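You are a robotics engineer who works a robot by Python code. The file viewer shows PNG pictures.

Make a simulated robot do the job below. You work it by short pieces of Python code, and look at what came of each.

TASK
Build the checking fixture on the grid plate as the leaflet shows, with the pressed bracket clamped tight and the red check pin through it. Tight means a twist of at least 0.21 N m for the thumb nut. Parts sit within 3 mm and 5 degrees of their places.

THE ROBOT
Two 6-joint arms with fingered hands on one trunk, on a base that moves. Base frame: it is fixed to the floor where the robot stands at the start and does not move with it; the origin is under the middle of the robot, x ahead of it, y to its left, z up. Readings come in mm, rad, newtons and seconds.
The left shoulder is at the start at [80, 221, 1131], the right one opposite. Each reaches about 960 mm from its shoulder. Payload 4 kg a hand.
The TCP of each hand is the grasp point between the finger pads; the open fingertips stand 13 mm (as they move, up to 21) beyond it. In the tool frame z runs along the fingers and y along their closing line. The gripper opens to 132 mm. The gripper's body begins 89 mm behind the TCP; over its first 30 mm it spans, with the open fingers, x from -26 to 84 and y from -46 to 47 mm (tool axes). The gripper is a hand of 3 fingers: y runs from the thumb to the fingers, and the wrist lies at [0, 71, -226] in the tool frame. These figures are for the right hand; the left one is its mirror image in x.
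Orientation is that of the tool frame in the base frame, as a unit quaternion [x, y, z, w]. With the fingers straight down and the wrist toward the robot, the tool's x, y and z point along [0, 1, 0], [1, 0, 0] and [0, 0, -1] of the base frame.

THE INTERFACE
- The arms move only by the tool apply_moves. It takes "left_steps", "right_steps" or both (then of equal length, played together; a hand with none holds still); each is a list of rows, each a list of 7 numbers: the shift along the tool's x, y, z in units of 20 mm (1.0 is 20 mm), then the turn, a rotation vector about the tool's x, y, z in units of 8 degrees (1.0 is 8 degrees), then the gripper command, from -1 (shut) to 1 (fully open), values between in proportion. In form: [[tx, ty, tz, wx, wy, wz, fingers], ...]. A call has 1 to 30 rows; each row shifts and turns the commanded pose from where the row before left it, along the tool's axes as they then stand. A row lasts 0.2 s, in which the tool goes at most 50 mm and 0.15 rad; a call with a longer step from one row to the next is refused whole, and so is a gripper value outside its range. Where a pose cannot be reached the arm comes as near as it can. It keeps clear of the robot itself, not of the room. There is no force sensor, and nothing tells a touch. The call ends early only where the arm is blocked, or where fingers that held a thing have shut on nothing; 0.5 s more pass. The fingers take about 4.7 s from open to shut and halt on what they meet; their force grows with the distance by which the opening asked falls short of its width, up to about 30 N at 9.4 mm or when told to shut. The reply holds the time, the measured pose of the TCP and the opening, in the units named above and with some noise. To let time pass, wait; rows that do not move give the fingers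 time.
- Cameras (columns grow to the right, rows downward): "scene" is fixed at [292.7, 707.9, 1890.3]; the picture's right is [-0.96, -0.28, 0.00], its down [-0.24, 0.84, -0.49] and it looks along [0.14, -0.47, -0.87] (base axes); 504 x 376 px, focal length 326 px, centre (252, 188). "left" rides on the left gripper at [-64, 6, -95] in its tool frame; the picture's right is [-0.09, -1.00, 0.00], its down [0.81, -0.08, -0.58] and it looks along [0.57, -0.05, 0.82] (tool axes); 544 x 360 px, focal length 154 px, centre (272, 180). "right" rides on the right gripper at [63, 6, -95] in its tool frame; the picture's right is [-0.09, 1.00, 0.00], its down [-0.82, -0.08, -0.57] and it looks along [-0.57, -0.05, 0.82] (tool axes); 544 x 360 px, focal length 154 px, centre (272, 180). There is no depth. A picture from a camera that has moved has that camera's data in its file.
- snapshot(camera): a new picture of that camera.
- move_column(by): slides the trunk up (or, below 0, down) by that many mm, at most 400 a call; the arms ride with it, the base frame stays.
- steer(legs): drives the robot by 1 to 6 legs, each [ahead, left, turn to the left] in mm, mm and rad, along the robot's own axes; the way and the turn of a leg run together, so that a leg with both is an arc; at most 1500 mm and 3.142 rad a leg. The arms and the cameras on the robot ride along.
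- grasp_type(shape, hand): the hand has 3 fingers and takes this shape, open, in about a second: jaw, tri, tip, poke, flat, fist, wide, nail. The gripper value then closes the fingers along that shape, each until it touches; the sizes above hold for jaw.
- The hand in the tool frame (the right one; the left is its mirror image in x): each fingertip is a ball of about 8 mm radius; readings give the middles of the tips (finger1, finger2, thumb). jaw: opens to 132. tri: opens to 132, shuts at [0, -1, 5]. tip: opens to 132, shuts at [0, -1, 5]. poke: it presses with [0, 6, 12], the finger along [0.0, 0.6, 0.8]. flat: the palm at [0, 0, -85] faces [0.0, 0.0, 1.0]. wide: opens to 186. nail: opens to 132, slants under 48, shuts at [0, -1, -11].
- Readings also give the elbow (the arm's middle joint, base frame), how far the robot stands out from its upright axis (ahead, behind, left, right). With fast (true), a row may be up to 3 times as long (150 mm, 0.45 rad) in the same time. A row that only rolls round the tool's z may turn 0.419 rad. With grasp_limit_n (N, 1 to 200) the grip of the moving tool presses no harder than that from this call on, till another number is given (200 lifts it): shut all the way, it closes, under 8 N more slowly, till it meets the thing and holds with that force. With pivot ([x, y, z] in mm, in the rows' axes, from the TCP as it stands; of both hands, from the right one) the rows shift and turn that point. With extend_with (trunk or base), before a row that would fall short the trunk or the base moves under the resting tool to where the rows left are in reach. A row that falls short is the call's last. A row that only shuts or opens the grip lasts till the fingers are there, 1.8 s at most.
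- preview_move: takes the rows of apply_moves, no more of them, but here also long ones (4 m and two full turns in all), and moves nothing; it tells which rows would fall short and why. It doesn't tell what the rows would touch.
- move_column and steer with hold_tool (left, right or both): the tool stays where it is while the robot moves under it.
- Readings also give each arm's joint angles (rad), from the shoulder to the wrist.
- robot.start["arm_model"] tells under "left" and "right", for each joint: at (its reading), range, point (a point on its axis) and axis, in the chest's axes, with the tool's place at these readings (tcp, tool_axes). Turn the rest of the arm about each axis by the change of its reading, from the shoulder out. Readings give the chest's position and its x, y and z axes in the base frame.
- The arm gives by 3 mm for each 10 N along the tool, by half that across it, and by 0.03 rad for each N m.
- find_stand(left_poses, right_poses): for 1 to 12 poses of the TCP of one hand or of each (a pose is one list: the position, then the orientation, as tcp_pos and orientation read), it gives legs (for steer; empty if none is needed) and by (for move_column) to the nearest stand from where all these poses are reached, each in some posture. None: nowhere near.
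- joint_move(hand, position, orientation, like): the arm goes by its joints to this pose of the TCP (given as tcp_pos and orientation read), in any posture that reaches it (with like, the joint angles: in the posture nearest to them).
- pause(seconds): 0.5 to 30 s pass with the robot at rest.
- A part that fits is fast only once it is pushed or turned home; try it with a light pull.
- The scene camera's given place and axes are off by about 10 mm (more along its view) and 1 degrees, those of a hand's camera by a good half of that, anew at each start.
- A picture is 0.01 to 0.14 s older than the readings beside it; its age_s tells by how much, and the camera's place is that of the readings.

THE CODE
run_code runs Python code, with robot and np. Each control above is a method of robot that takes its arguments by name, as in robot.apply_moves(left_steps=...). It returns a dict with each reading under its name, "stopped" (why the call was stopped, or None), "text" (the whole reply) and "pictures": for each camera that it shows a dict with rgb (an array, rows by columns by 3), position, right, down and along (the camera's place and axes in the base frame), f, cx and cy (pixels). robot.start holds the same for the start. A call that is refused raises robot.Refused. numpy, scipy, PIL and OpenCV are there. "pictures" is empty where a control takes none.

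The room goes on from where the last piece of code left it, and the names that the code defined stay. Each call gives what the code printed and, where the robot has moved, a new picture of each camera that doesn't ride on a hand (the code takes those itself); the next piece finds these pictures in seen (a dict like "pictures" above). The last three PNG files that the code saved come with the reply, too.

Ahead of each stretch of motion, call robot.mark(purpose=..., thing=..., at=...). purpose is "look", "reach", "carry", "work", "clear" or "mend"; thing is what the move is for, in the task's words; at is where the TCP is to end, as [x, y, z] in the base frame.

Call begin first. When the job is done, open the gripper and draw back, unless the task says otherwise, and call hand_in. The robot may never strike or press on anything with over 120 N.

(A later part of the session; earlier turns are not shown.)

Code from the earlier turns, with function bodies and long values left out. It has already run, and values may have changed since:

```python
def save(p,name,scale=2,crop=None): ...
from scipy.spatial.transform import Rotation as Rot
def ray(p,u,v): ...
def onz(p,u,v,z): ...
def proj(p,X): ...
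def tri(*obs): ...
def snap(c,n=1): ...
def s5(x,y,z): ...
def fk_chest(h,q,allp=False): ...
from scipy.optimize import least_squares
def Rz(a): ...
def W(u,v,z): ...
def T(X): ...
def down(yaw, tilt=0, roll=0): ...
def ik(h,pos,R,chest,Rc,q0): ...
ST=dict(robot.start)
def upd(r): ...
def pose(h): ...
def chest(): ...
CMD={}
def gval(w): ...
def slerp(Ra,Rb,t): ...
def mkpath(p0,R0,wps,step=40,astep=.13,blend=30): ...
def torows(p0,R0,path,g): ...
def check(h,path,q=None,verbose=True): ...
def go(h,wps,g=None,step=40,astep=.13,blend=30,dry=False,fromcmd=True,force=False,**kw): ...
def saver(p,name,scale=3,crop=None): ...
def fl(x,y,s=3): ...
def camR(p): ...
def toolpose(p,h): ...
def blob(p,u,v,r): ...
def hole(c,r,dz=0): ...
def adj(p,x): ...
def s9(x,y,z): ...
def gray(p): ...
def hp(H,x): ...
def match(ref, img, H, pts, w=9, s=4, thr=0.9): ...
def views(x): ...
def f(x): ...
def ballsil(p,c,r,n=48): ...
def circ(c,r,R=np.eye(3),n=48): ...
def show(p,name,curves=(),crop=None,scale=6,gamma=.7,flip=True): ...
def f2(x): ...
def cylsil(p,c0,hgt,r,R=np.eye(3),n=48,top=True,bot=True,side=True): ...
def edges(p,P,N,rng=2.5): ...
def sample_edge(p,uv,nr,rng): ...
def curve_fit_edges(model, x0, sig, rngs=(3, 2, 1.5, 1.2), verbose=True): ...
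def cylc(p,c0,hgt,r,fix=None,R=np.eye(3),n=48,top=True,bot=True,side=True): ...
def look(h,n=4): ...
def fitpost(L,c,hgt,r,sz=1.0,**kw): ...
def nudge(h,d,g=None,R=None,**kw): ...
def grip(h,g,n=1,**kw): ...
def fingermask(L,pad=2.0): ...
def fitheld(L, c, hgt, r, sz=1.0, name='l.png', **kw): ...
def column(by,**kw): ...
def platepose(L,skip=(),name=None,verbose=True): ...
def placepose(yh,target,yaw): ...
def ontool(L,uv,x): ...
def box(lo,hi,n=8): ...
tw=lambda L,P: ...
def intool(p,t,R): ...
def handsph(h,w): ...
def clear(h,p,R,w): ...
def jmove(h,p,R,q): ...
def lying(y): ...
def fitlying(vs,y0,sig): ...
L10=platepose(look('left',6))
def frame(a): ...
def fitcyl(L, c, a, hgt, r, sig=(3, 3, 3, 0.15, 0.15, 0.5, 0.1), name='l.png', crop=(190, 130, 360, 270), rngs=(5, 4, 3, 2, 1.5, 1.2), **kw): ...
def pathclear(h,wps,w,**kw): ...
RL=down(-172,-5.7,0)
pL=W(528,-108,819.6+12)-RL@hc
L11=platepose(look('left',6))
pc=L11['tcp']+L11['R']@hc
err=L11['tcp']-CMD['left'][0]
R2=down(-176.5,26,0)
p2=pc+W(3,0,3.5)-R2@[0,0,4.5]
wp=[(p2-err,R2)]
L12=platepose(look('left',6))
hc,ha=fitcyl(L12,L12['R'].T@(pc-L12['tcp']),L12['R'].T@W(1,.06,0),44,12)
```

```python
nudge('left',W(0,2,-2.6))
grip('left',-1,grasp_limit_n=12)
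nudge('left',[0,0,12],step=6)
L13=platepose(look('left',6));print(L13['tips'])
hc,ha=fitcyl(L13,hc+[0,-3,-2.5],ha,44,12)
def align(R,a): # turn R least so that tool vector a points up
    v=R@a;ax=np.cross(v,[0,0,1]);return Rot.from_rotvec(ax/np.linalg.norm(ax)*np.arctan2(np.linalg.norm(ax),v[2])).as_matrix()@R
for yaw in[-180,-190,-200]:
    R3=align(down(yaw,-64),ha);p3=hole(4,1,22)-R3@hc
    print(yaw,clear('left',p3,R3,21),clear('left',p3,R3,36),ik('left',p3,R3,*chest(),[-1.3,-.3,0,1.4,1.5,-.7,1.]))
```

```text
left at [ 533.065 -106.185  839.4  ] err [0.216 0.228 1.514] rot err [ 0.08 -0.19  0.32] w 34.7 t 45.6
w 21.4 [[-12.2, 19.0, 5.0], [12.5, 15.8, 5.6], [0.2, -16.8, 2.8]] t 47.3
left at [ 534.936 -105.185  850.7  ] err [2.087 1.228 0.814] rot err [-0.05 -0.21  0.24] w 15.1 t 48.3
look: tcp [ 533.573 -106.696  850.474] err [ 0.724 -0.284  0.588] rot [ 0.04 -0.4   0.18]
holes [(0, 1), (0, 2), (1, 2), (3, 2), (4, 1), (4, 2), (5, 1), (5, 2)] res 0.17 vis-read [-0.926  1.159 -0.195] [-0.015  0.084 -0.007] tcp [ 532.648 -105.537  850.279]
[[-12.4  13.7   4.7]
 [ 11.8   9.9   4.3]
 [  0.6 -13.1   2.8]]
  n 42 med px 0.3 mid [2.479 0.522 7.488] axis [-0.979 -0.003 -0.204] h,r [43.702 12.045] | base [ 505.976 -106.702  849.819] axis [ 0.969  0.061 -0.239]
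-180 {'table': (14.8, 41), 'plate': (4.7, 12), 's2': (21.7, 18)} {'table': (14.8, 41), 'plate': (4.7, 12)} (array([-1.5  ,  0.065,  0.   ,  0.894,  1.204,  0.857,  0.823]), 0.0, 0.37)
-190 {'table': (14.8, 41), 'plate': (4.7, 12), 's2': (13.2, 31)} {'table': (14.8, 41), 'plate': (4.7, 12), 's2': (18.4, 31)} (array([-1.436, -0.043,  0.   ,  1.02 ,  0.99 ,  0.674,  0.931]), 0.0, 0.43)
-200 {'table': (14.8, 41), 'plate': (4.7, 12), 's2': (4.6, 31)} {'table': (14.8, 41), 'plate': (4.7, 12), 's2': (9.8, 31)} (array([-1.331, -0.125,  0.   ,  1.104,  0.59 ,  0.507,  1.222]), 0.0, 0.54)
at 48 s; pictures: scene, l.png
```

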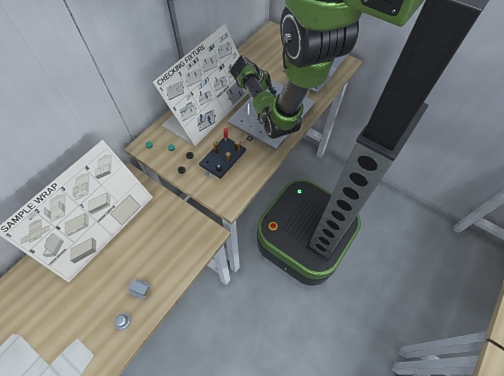

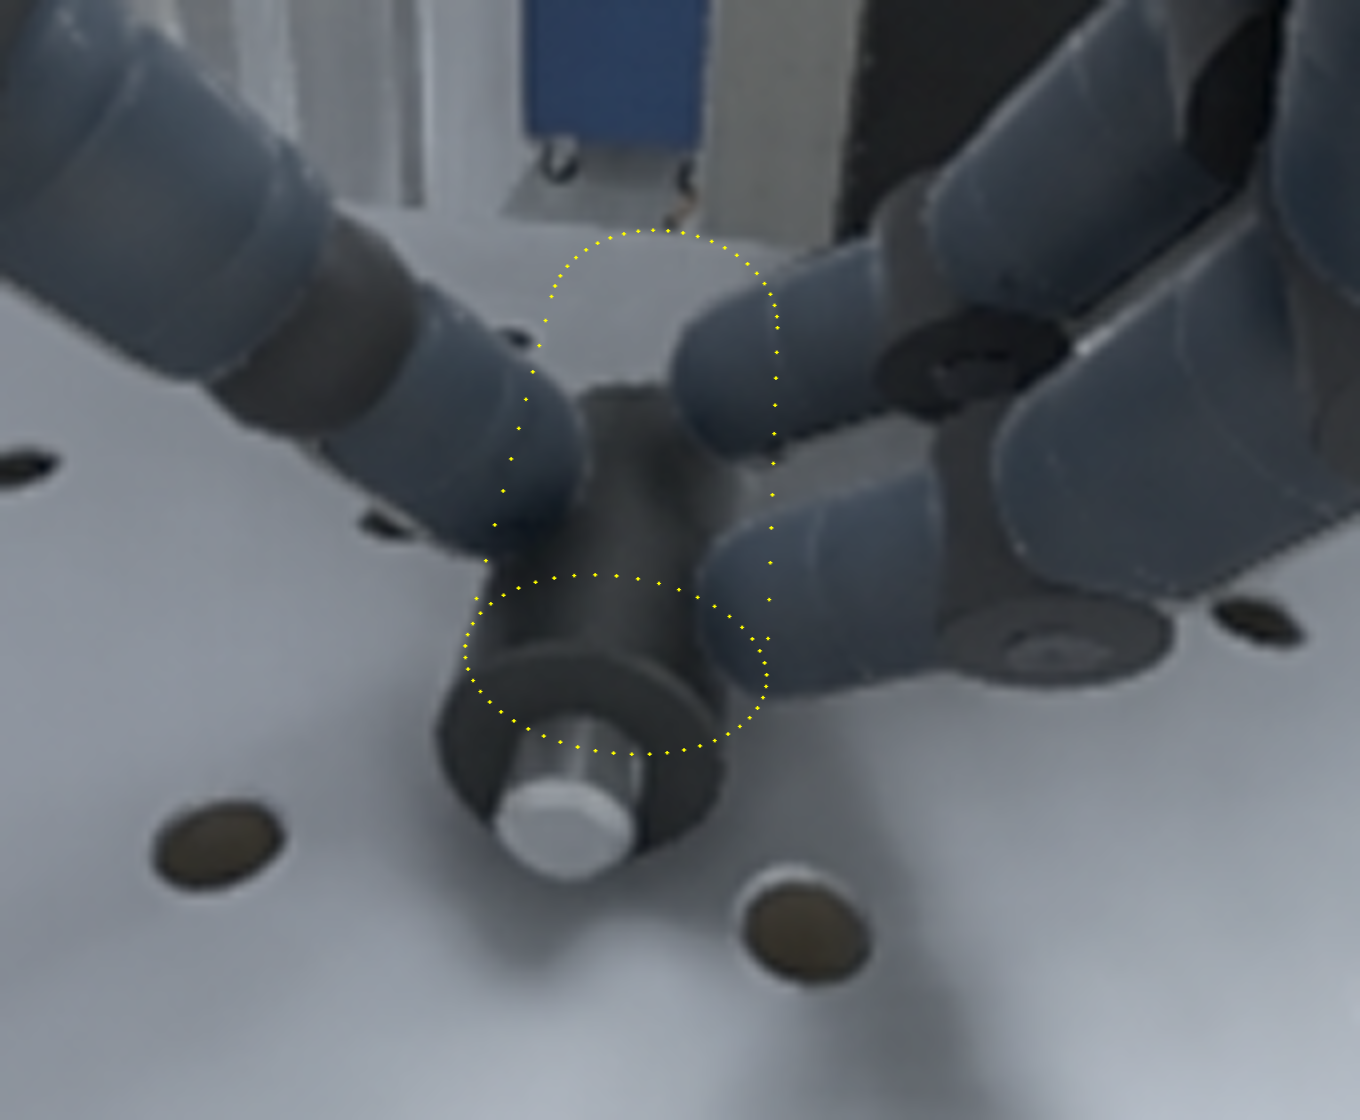

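```python
pc=W(527,-106.5,831.6)
R2=down(-175,18,-1.5)
p2=pc+W(2.5,0,0.6)-R2@[0,0,4.5]
err=W(0,0.8,0.8)
grip('left',gval(33))
go('left',[(p2-err,R2)],astep=.07,step=6)
L12=platepose(look('left',6));print(L12['tips'])
hc,ha=fitcyl(L12,L12['R'].T@(pc-L12['tcp']),L12['R'].T@W(1,.06,0),44,12)
print(T(L12['tcp']+L12['tips']@L12['R'].T))
```

```text
w 32.4 [[-12.0, 23.9, 4.7], [11.9, 24.1, 4.8], [0.4, -26.0, 4.3]] t 49.2
left at [ 530.322 -105.374  839.5  ] err [-0.552  1.688  3.822] rot err [0.   0.27 0.09] w 32.8 t 50.2
look: tcp [ 530.514 -105.202  839.421] err [-0.36   1.859  3.742] rot [-0.14  0.1   0.04]
holes [(0, 1), (0, 2), (1, 2), (2, 0), (3, 0), (3, 2), (4, 2), (5, 1), (5, 2)] res 0.19 vis-read [-0.509  0.033 -1.101] [-0.062  0.126 -0.106] tcp [ 530.005 -105.169  838.319]
[[-12.   23.9   4.7]
 [ 11.9  24.1   4.8]
 [  0.4 -26.    4.3]]
  n 47 med px 0.18 mid [ 3.143 -4.403 12.774] axis [-0.96   0.034 -0.277] h,r [43.618 11.995] | base [ 501.928 -113.414  828.091] axis [ 0.991  0.132 -0.037]
[[ 537.551  -80.633  829.467]
 [ 514.884  -82.485  836.821]
 [ 530.873 -131.309  835.063]]
at 50 s; pictures: scene, l.png
```

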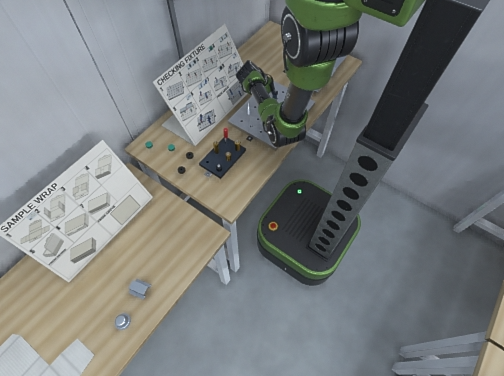

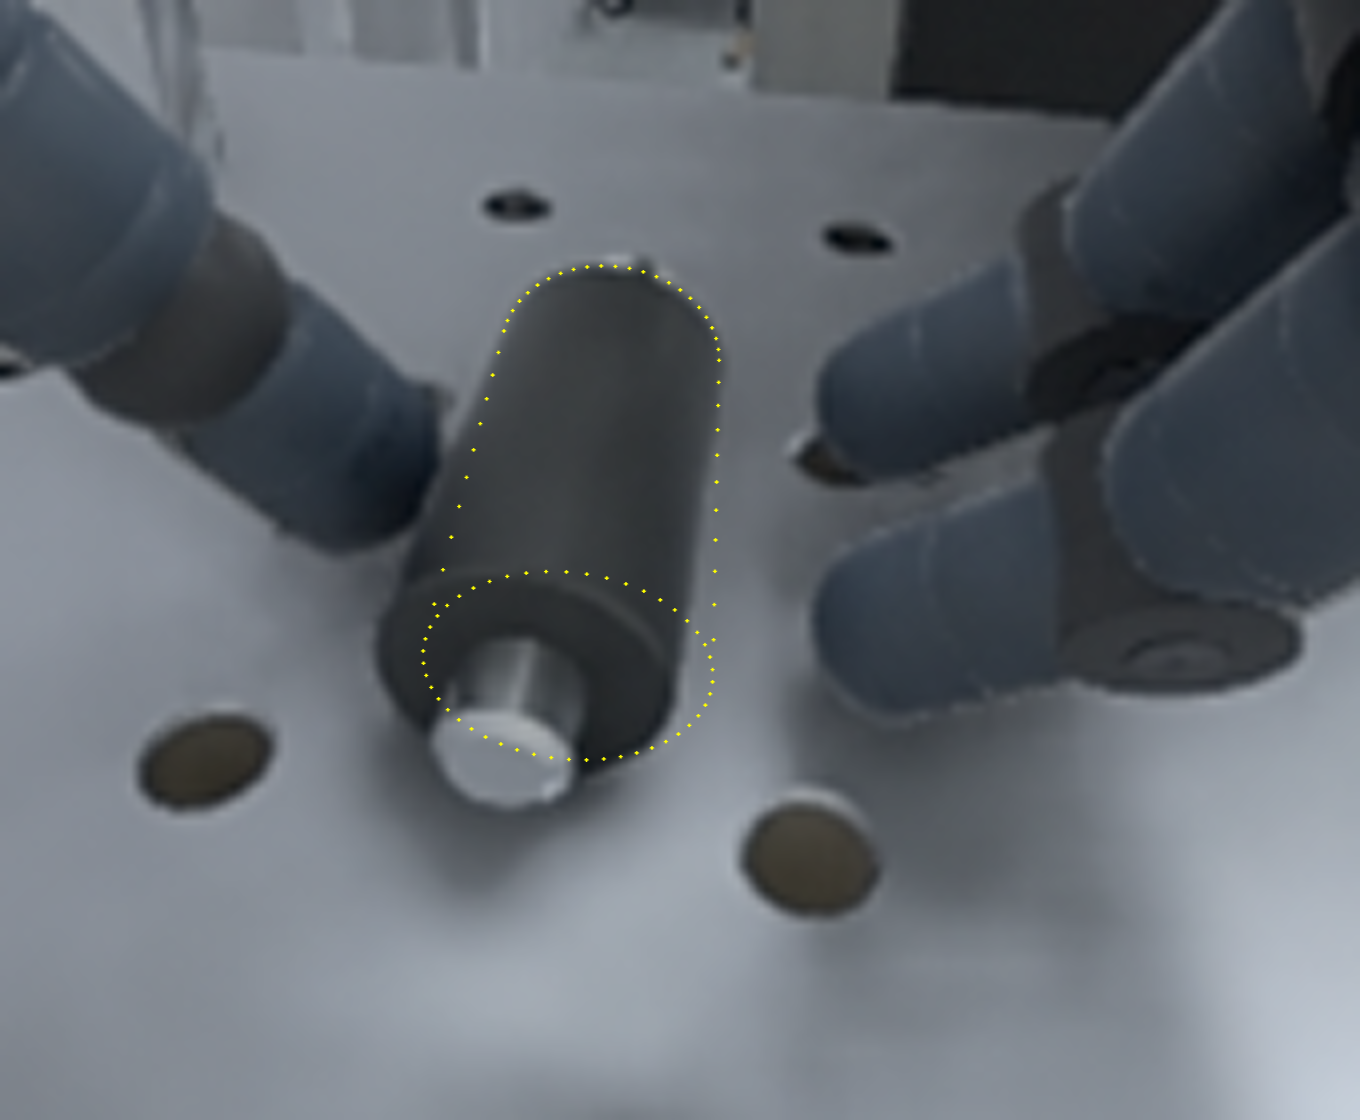

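```python
p0_,R0_=CMD['left'];piv=p0_+R0_@[-12,20,4.7]
R2=down(-177,18,3)
go('left',[(piv+W(0,-4,0.8)-R2@[-12,20,4.7],R2)],astep=.07,step=6)
grip('left',-1,grasp_limit_n=12)
L12=platepose(look('left',6));print(L12['tips'])
hc,ha=fitcyl(L12,[1,0,7],L12['R'].T@W(1,.0,0),44,12)
print(T(L12['tcp']+L12['tips']@L12['R'].T))
```

```text
left at [ 530.358 -108.979  837.6  ] err [0.667 2.163 2.62 ] rot err [ 0.24 -0.19  0.32] w 33.3 t 51.2
w 20.8 [[-11.8, 17.2, 4.8], [11.9, 16.2, 5.5], [0.4, -18.9, 2.9]] t 53.2
look: tcp [ 529.604 -108.358  836.787] err [-0.087  2.784  1.806] rot [-0.06 -0.25  0.1 ]
holes [(0, 1), (0, 2), (1, 2), (2, 0), (3, 0), (3, 2), (4, 2), (5, 1), (5, 2)] res 0.15 vis-read [ 0.315 -0.611  0.023] [-0.051  0.059 -0.061] tcp [ 529.919 -108.969  836.81 ]
[[-11.8  17.2   4.8]
 [ 11.9  16.2   5.5]
 [  0.4 -18.9   2.9]]
  n 76 med px 0.14 mid [-0.053 -0.744  6.438] axis [-0.945  0.035 -0.324] h,r [44.2   11.981] | base [ 505.982 -111.103  830.178] axis [0.997 0.073 0.021]
[[ 538.981  -91.019  829.476]
 [ 516.274  -93.238  836.007]
 [ 529.393 -127.754  833.254]]
at 53 s; pictures: scene, l.png
```

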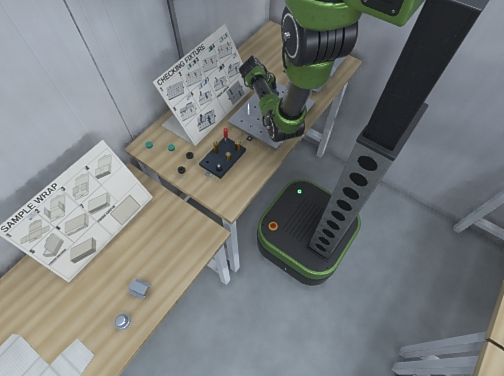

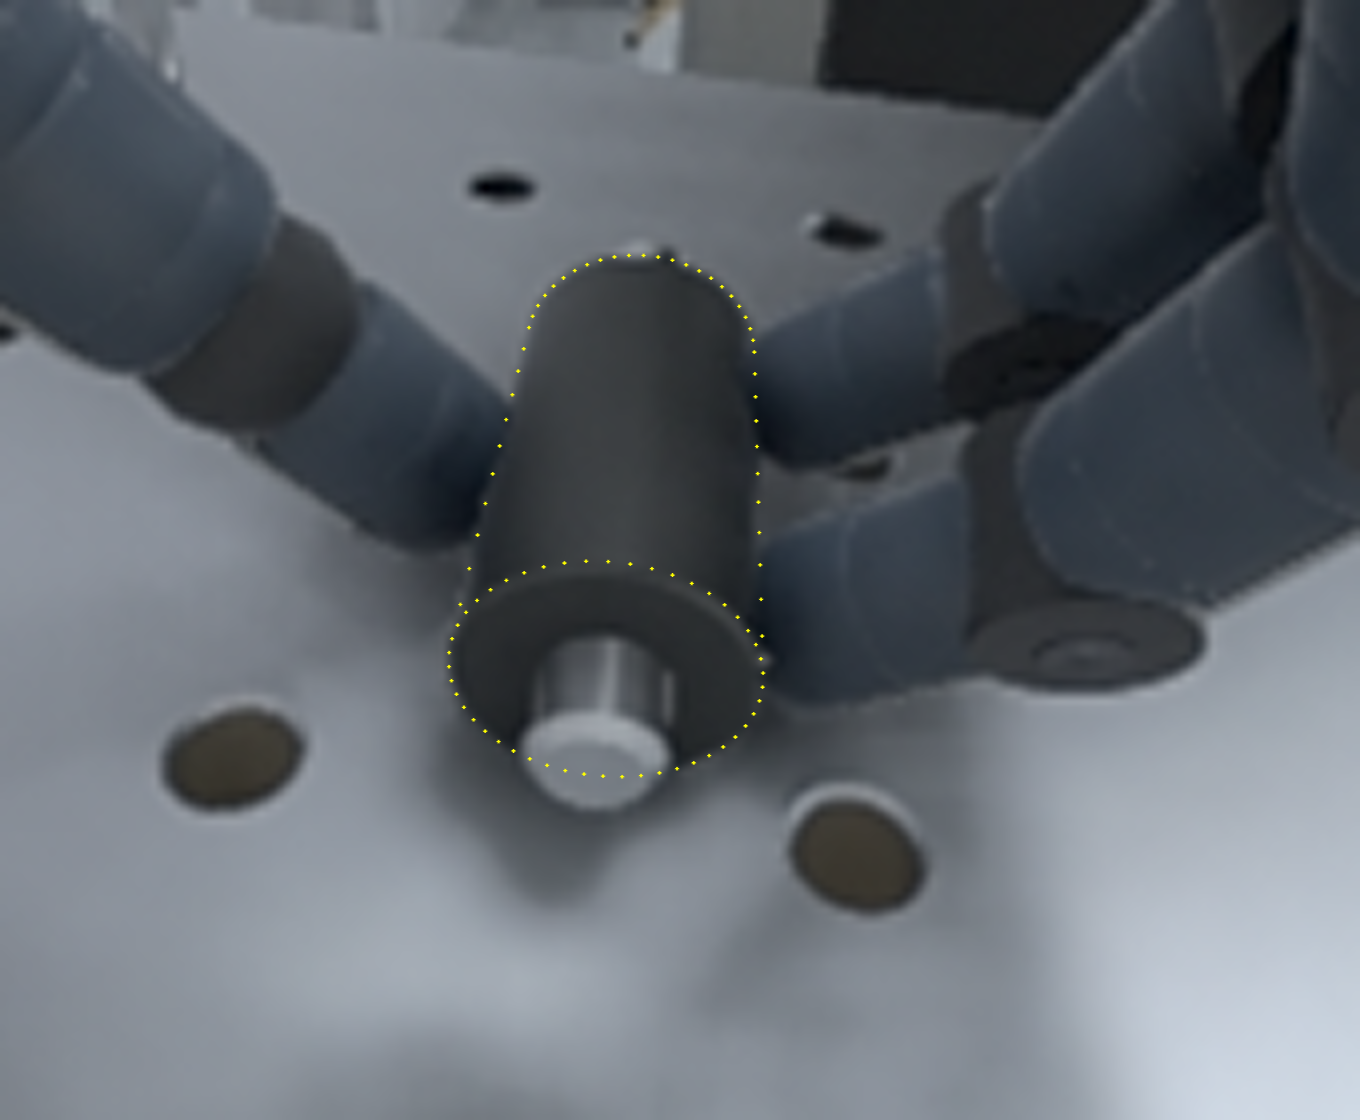

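```python
nudge('left',[0,0,20],step=6)
L13=platepose(look('left',6));print(L13['tips'])
hc,ha=fitcyl(L13,hc,ha,44,12)
c,Rc=chest()
for yaw,dv,dz in[(-185,65,35),(-185,50,65),(-190,60,55)]:
    R3=align(down(yaw,-72),ha);p3=hole(4,1,22)-R3@hc
    print(yaw,clear('left',p3,R3,21),clear('left',p3,R3,36))
    qT,e,m=ik('left',p3+W(0,dv,dz),R3,c,Rc,[-1.3,-.3,0,1.4,1.,.7,1.]);print(qT,e,m,ST['left_joint angles'])
    q0=np.array(ST['left_joint angles'])
    for t in np.linspace(0,1,9):
        p,R=fk_chest('left',q0+(qT-q0)*t);p=c+Rc@p;R=Rc@R;print('  ',T(p),T(R[:,2]),clear('left',p,R,21))
```

```text
left at [ 529.956 -110.509  856.1  ] err [0.266 0.633 1.12 ] rot err [-0.19 -0.02  0.03] w 20.2 t 54.6
look: tcp [ 528.501 -109.357  856.686] err [-1.19   1.785  1.705] rot [-0.12 -0.06 -0.06]
holes [(0, 1), (0, 2), (1, 2), (4, 1), (4, 2), (5, 1), (5, 2)] res 0.16 vis-read [ 0.26  -0.677 -1.713] [-0.011  0.195 -0.017] tcp [ 528.761 -110.034  854.973]
[[-12.6  15.7   4.9]
 [ 11.7  15.3   4.4]
 [ -0.1 -19.3   4. ]]
  n 72 med px 0.11 mid [ 0.025 -1.412  6.985] axis [-0.941  0.026 -0.337] h,r [44.167 11.969] | base [ 504.599 -112.61   847.587] axis [0.998 0.063 0.031]
-185 {'table': (23.0, 12), 'plate': (3.5, 12), 's2': (16.4, 31)} {'table': (23.2, 12), 'plate': (3.7, 12), 's2': (20.9, 33)}
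[-1.405 -0.27   0.     1.461  1.497  0.574  0.479] 0.0 0.46 [-0.632, 0.12, 0.0, 1.421, 0.691, -1.351, 2.274]
   [ 527.459 -110.832  856.507] [-0.307  0.035 -0.951] {'plate': (21.0, 0)}
   [ 521.968 -166.253  844.158] [-0.119 -0.135 -0.984] {'plate': (7.2, 0)}
   [ 516.247 -210.35   842.76 ] [ 0.068 -0.29  -0.955] {'table': (22.9, 12), 'plate': (3.4, 12)}
   [ 511.641 -238.557  848.35 ] [ 0.253 -0.401 -0.881] {'table': (25.0, 12), 'plate': (5.5, 12), 's2': (15.0, 37)}
   [ 508.777 -248.375  856.737] [ 0.432 -0.45  -0.782] {'plate': (11.8, 12), 's2': (-0.7, 37)}
   [ 507.27  -239.382  864.652] [ 0.6   -0.431 -0.674] {'plate': (18.9, 12), 's2': (-2.7, 23)}
   [ 505.914 -212.957  870.536] [ 0.746 -0.351 -0.565] {'s2': (14.7, 37)}
   [ 503.23  -171.915  874.72 ] [ 0.862 -0.224 -0.455] {'s2': (-5.1, 33)}
   [ 498.086 -120.137  879.   ] [ 0.939 -0.074 -0.337] {'s2': (12.7, 32)}
-185 {'table': (23.0, 12), 'plate': (3.5, 12), 's2': (16.4, 31)} {'table': (23.2, 12), 'plate': (3.7, 12), 's2': (20.9, 33)}
[-1.414 -0.269  0.     1.557  1.649  0.584  0.302] 0.0 0.45 [-0.632, 0.12, 0.0, 1.421, 0.691, -1.351, 2.274]
   [ 527.459 -110.832  856.507] [-0.307  0.035 -0.951] {'plate': (21.0, 0)}
   [ 523.696 -172.12   850.484] [-0.108 -0.158 -0.981] {'plate': (13.3, 0)}
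   [ 519.295 -221.397  857.404] [ 0.087 -0.335 -0.938] {'plate': (17.0, 12)}
   [ 515.791 -253.045  871.808] [ 0.277 -0.458 -0.845] {'s2': (20.7, 23)}
   [ 513.838 -264.318  887.721] [ 0.459 -0.507 -0.73 ] {'s2': (10.0, 23)}
   [ 512.768 -255.257  900.402] [ 0.626 -0.478 -0.616] {'s2': (2.6, 22)}
   [ 510.899 -228.095  907.548] [ 0.767 -0.38  -0.516] {'s2': (5.6, 21)}
   [ 506.376 -186.537  909.583] [ 0.873 -0.237 -0.427] {'s2': (20.6, 31)}
   [ 498.088 -135.136  909.   ] [ 0.939 -0.074 -0.337] {'s2': (4.1, 32)}
-190 {'table': (23.0, 12), 'plate': (3.5, 12), 's2': (12.0, 31)} {'table': (23.2, 12), 'plate': (3.7, 12), 's2': (17.0, 33)}
[-1.358 -0.323  0.     1.567  1.531  0.446  0.387] 0.0 0.51 [-0.632, 0.12, 0.0, 1.421, 0.691, -1.351, 2.274]
   [ 527.459 -110.832  856.507] [-0.307  0.035 -0.951] {'plate': (21.0, 0)}
   [ 521.048 -163.226  846.135] [-0.119 -0.136 -0.984] {'plate': (9.2, 0)}
   [ 514.679 -205.326  847.121] [ 0.067 -0.295 -0.953] {'plate': (7.7, 12)}
   [ 509.584 -232.602  855.673] [ 0.249 -0.414 -0.876] {'plate': (12.6, 12), 's2': (21.5, 23)}
   [ 506.401 -242.54   867.511] [ 0.424 -0.474 -0.772] {'plate': (22.4, 12), 's2': (5.7, 23)}
   [ 504.845 -234.702  879.013] [ 0.589 -0.468 -0.659] {'s2': (4.7, 23)}
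   [ 503.841 -210.45   888.055] [ 0.733 -0.402 -0.549] {'s2': (20.8, 21)}
   [ 502.011 -172.522  894.319] [ 0.848 -0.291 -0.443] {'s2': (-3.0, 31)}
   [ 498.279 -124.583  899.   ] [ 0.929 -0.155 -0.337] {'s2': (13.4, 32)}
at 55 s; pictures: scene, l.png
```

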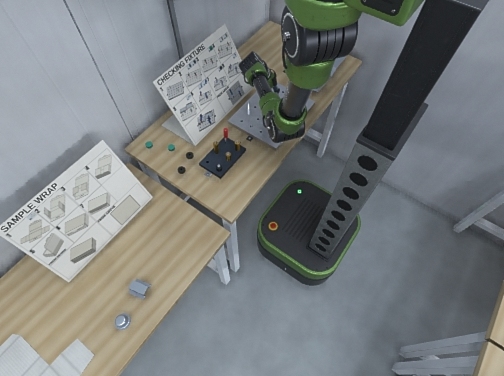

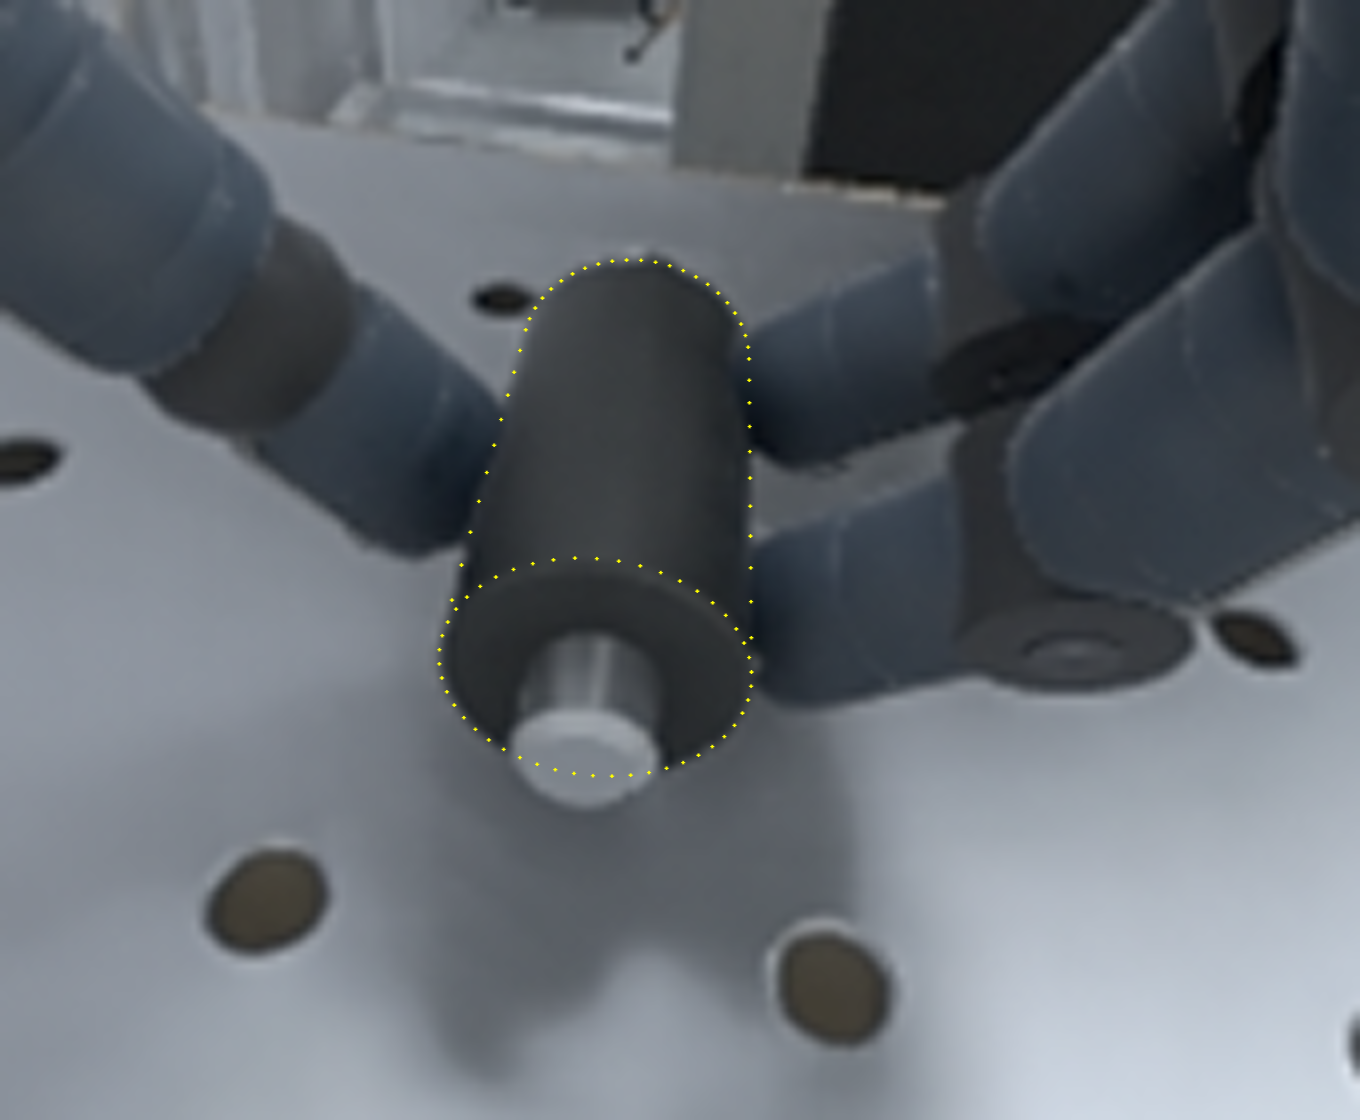

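```python
def fkw(h,q):
    c,Rc=chest();p,R=fk_chest(h,q);U,_,Vt=np.linalg.svd(Rc@R);return c+Rc@p,U@Vt
R3=align(down(-183,-72),ha);p3=hole(4,1,22)-R3@hc
pE=p3+W(0,80,45)
qT,e,m=ik('left',pE,R3,c,Rc,[-1.3,-.3,0,1.4,1.,.7,1.])
q0=ik('left',*CMD['left'],c,Rc,ST['left_joint angles'])[0];q=q0.copy();path=[]
for t in np.linspace(0,1,17)[1:]:
    q[4:]=q0[4:]+(qT-q0)[4:]*t;pt=CMD['left'][0]*(1-t)+pE*t
    q[[0,1,3]]=least_squares(lambda x:fkw('left',np.r_[x[0],x[1],0,x[2],q[4:]])[0]-pt,q[[0,1,3]]).x
    p,R=fkw('left',q);path.append((p,R));print(q,T(R[:,2]),clear('left',p,R,21),round(Rot.from_matrix((path[-2][1] if len(path)>1 else CMD['left'][1]).T@R).magnitude(),3))
rows=torows(*CMD['left'],path,-1)
print(robot.preview_move(left_steps=rows)['text'])
```

```text
[-0.62   0.01   0.     1.544  0.746 -1.228  2.155] [-0.178 -0.089 -0.98 ] {'plate': (20.5, 0)} 0.187
[-0.618 -0.083  0.     1.631  0.8   -1.105  2.04 ] [-0.058 -0.185 -0.981] {'plate': (22.1, 0)} 0.155
[-0.627 -0.161  0.     1.686  0.854 -0.982  1.925] [ 0.054 -0.257 -0.965] {'plate': (23.1, 12)} 0.135
[-0.647 -0.226  0.     1.721  0.908 -0.86   1.81 ] [ 0.159 -0.309 -0.938] {'plate': (23.0, 12)} 0.121
[-0.678 -0.28   0.     1.741  0.961 -0.737  1.695] [ 0.258 -0.343 -0.903] {'plate': (23.5, 12)} 0.111
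[-0.72  -0.324  0.     1.75   1.015 -0.614  1.58 ] [ 0.351 -0.362 -0.864] {'plate': (24.2, 12)} 0.104
[-0.772 -0.357  0.     1.75   1.069 -0.492  1.465] [ 0.438 -0.368 -0.82 ] {} 0.099
[-0.833 -0.382  0.     1.743  1.123 -0.369  1.35 ] [ 0.518 -0.363 -0.774] {} 0.096
[-0.901 -0.398  0.     1.73   1.176 -0.246  1.235] [ 0.593 -0.349 -0.726] {} 0.094
[-0.975 -0.407  0.     1.713  1.23  -0.123  1.12 ] [ 0.661 -0.326 -0.676] {} 0.093
[-1.052 -0.408  0.     1.691  1.284 -0.001  1.006] [ 0.723 -0.297 -0.623] {} 0.094
[-1.13  -0.401  0.     1.666  1.338  0.122  0.891] [ 0.78  -0.26  -0.569] {} 0.096
[-1.208 -0.388  0.     1.637  1.391  0.245  0.776] [ 0.83  -0.217 -0.513] {} 0.098
[-1.282 -0.367  0.     1.603  1.445  0.367  0.661] [ 0.874 -0.166 -0.456] {} 0.102
[-1.351 -0.339  0.     1.564  1.499  0.49   0.546] [ 0.911 -0.107 -0.397] {} 0.107
[-1.412 -0.302  0.     1.519  1.553  0.613  0.431] [ 0.941 -0.041 -0.337] {} 0.113
every row is in reach
left fingertips at the last pose, as now bent (base frame): [[446.0, -258.0, 899.0], [438.0, -255.0, 876.0], [428.0, -288.0, 887.0]]
at 55 s; pictures: scene
```

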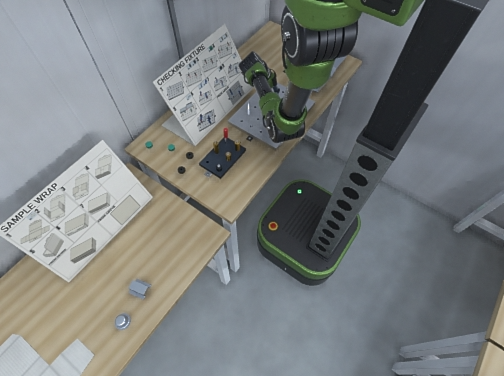

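```python
robot.mark(purpose='mend',thing='tall black post',at=p3.tolist())
r=go('left',path,astep=.1,blend=0,force=True);print(r['text'])
L14=platepose(look('left',6),name='l2.png');print(L14['tips'])
hc,ha=fitcyl(L14,hc,ha,44,12)
```

```text
left at [ 497.985 -105.119  888.9  ] err [-0.064  0.214 -0.093] rot err [0.06 0.23 0.15] w 19.9 t 59.0
time: 59.0
left_tcp_pos: [432.0, -269.1, 888.9]
left_orientation: [0.17, 0.801, -0.103, 0.565]
left_width: 19.9
left_shape: jaw
left_fingertips: [[-12.2, 16.9, 5.2], [11.7, 14.5, 4.9], [-0.1, -19.3, 4.0]]
left_joint angles: [-1.421, -0.3, 0.0, 1.517, 1.56, 0.623, 0.426]
left_elbow: [323.0, 177.6, 1121.8]
right_tcp_pos: [330.4, -367.5, 1541.4]
right_orientation: [0.82, 0.572, -0.001, -0.001]
right_width: 132.0
right_shape: jaw
right_fingertips: [[11.8, 73.3, 5.1], [-11.5, 73.9, 5.0], [-0.7, -75.0, 3.6]]
right_joint angles: [-0.026, 1.351, 0.0, 2.262, -0.017, 1.97, 0.014]
right_elbow: [510.6, -429.2, 1443.9]
left joints allow a turn about the tool's z of: [3.142, -2.443]
trunk travel left (down, up): [-743.0, 97.0]
robot x, y, heading: [158.3, -77.6, -0.351]
stands out: [526.0, 290.0, 366.0, 295.0]
chest position: [158.7, -75.7, 1490.8]
chest axes: [[0.9382, -0.3461, -0.0019], [0.3461, 0.9382, 0.0004], [0.0017, -0.0011, 1.0]]
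look: tcp [ 498.798 -105.546  889.551] err [ 0.749 -0.214  0.558] rot [ 0.15 -0.03  0.07]
holes [(0, 3), (2, 0), (2, 1), (3, 0), (3, 1), (4, 3), (5, 2), (5, 3)] res 0.09 vis-read [ 0.079  0.659 -2.215] [-0.044 -0.132 -0.192] tcp [ 498.877 -104.888  887.337]
[[-12.2  16.9   5.2]
 [ 11.7  14.5   4.9]
 [ -0.1 -19.3   4. ]]
  n 77 med px 0.1 mid [ 0.24  -1.295  7.18 ] axis [-0.944  0.031 -0.328] h,r [44.003 11.997] | base [ 505.284 -106.471  862.652] axis [0.009 0.002 1.   ]
at 59 s; pictures: scene, l2.png, l.png
```

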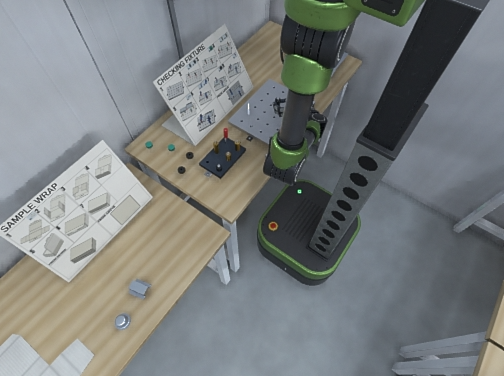

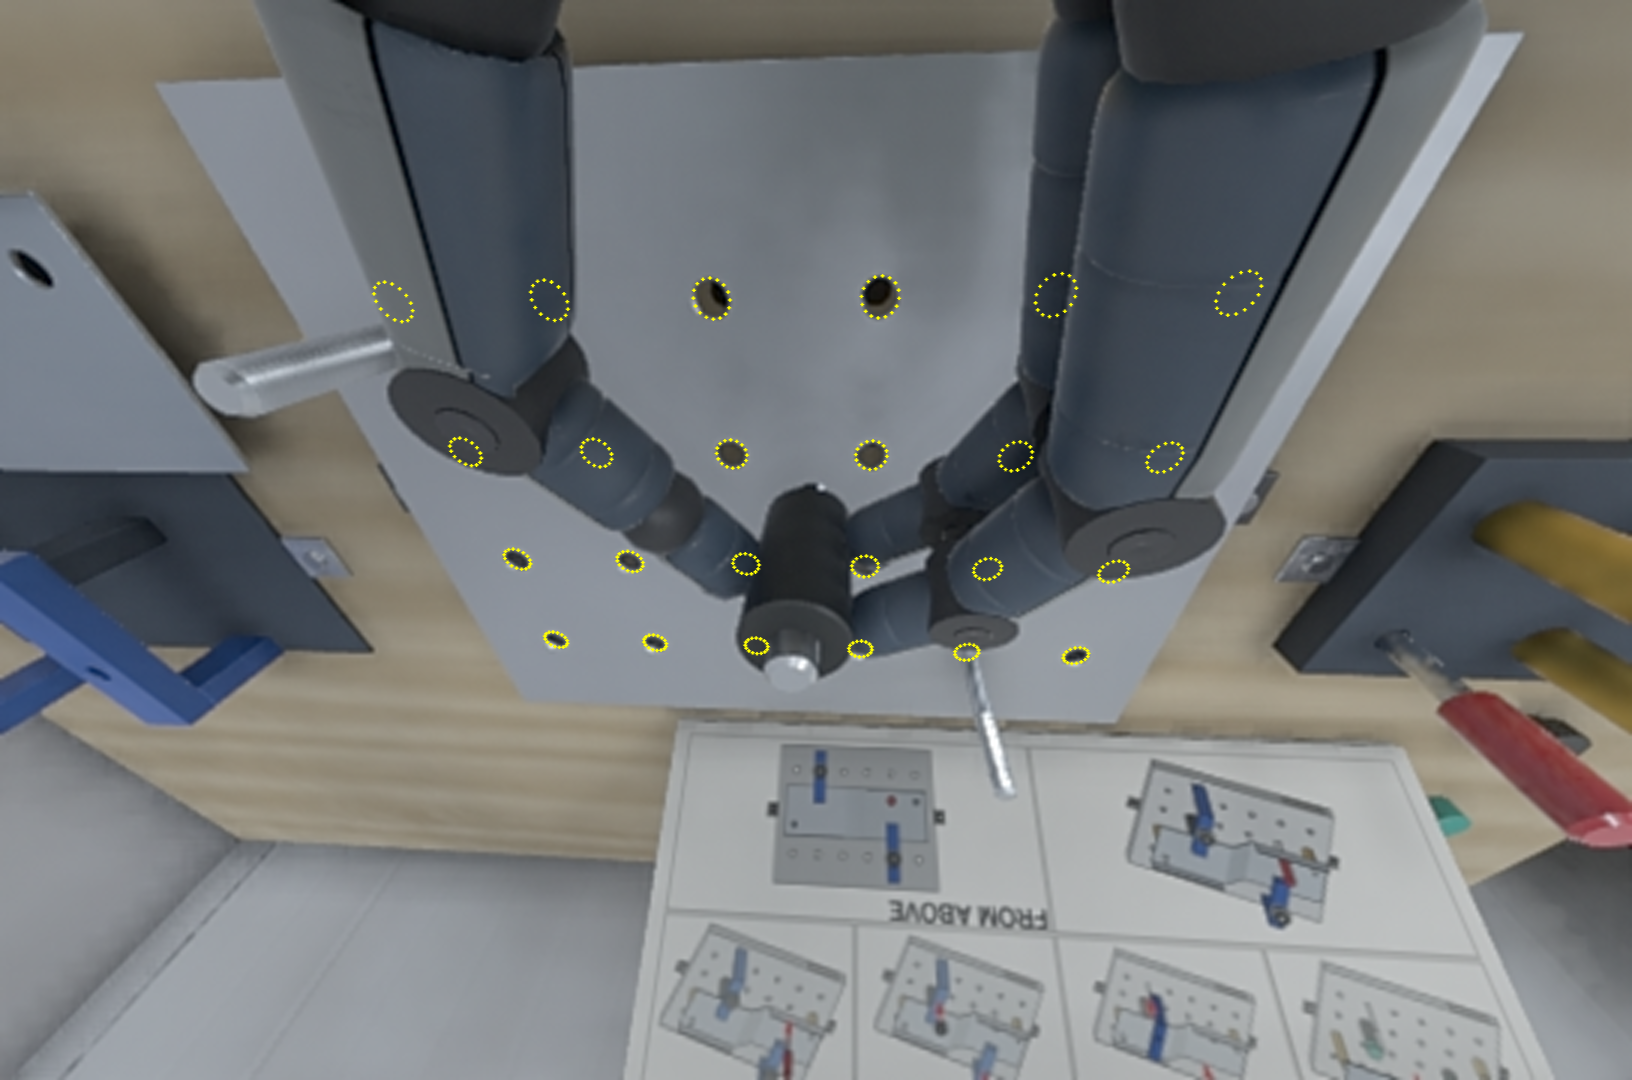

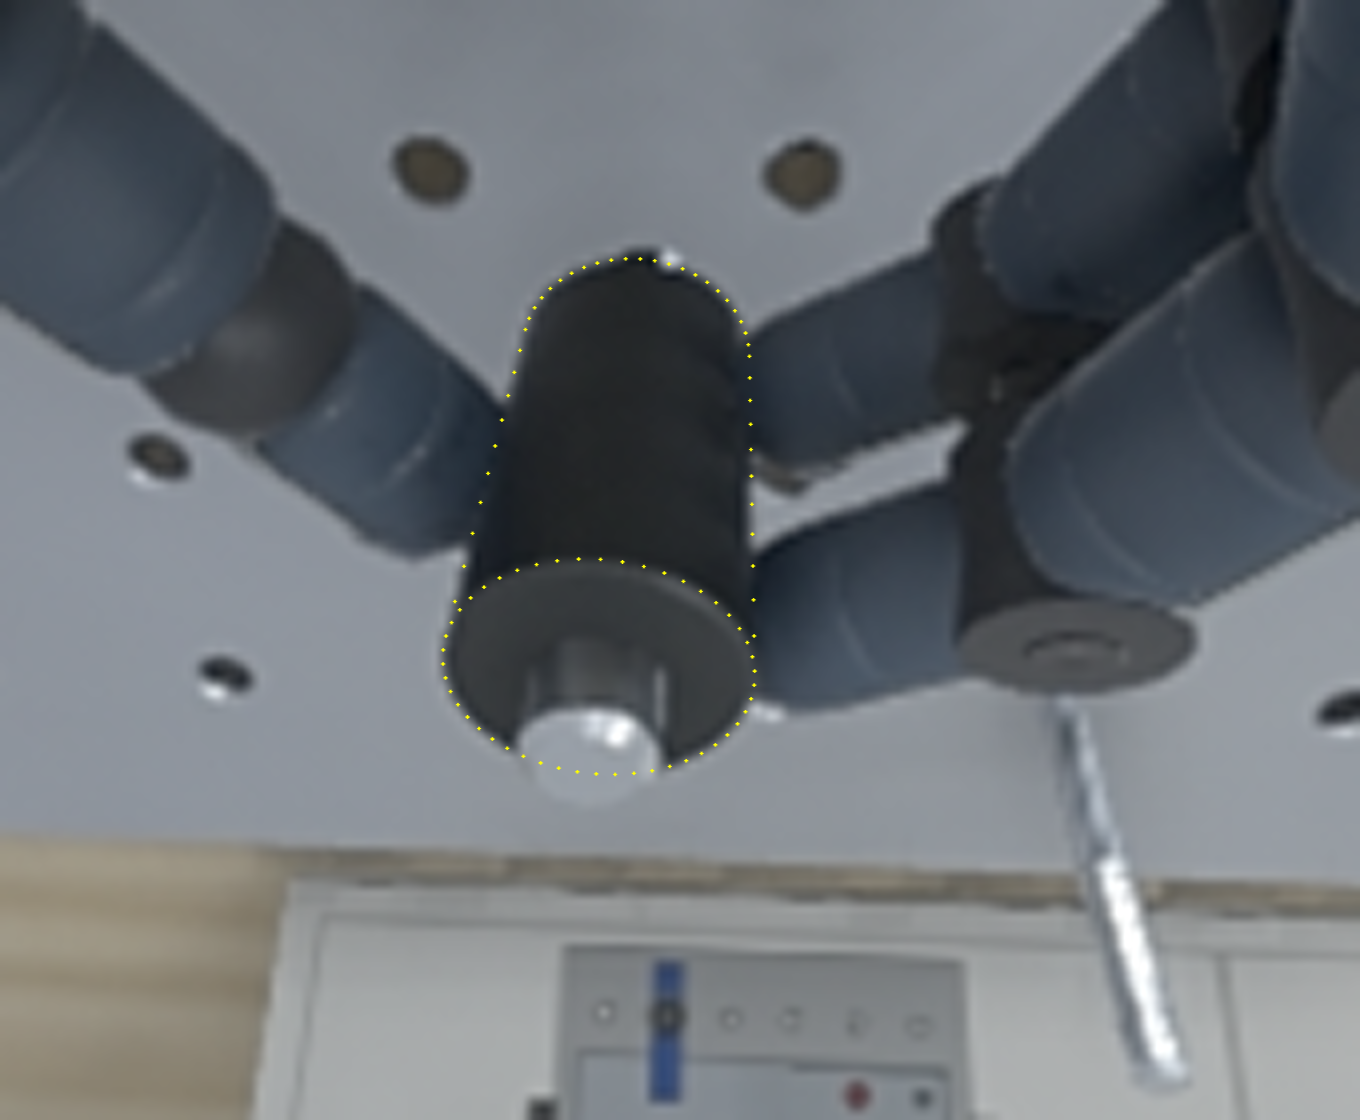

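```python
R3=align(CMD['left'][1],ha);p3=hole(4,1,22)-R3@hc
wp=[(p3+W(0,75,82),R3),(p3+W(0,0,82),R3),(p3+W(0,0,22),R3)]
print(pathclear('left',wp,21,blend=15))
go('left',wp,step=16,blend=15)
L15=platepose(look('left',6),name='l2.png');print(L15['tips'])
hc,ha=fitcyl(L15,hc,ha,44,12);print(T(hole(4,1)))
show(L15,'l.png',[circ(hole(4,1),5.5)[0],circ(L15['tcp']+L15['R']@(hc-ha*38),5)[0]],(190,110,360,250),8)
```

```text
{'s2': (14.2, 30)}
left at [ 495.54  -185.822  865.5  ] err [-2.369 -0.358 -0.707] rot err [ 0.2   0.26 -0.35] w 19.9 t 61.6
look: tcp [ 497.461 -185.745  864.963] err [-0.447 -0.281 -1.244] rot [ 0.13  0.19 -0.23]
holes [(0, 1), (0, 2), (0, 3), (1, 0), (1, 1), (1, 2), (2, 3), (3, 3), (5, 0), (5, 3)] res 0.12 vis-read [ 0.375  0.125 -0.594] [ 0.047 -0.085 -0.111] tcp [ 497.836 -185.62   864.369]
[[-12.2  16.9   5.2]
 [ 11.7  14.5   4.9]
 [ -0.1 -19.3   4. ]]
  n 70 med px 0.1 mid [ 0.348 -1.26   7.263] axis [-0.944  0.028 -0.329] h,r [44.198 11.97 ] | base [ 504.449 -187.034  839.495] axis [ 0.002 -0.005  1.   ]
[ 504.538 -187.026  819.582]
at 62 s; pictures: scene, l2.png, l.png
```

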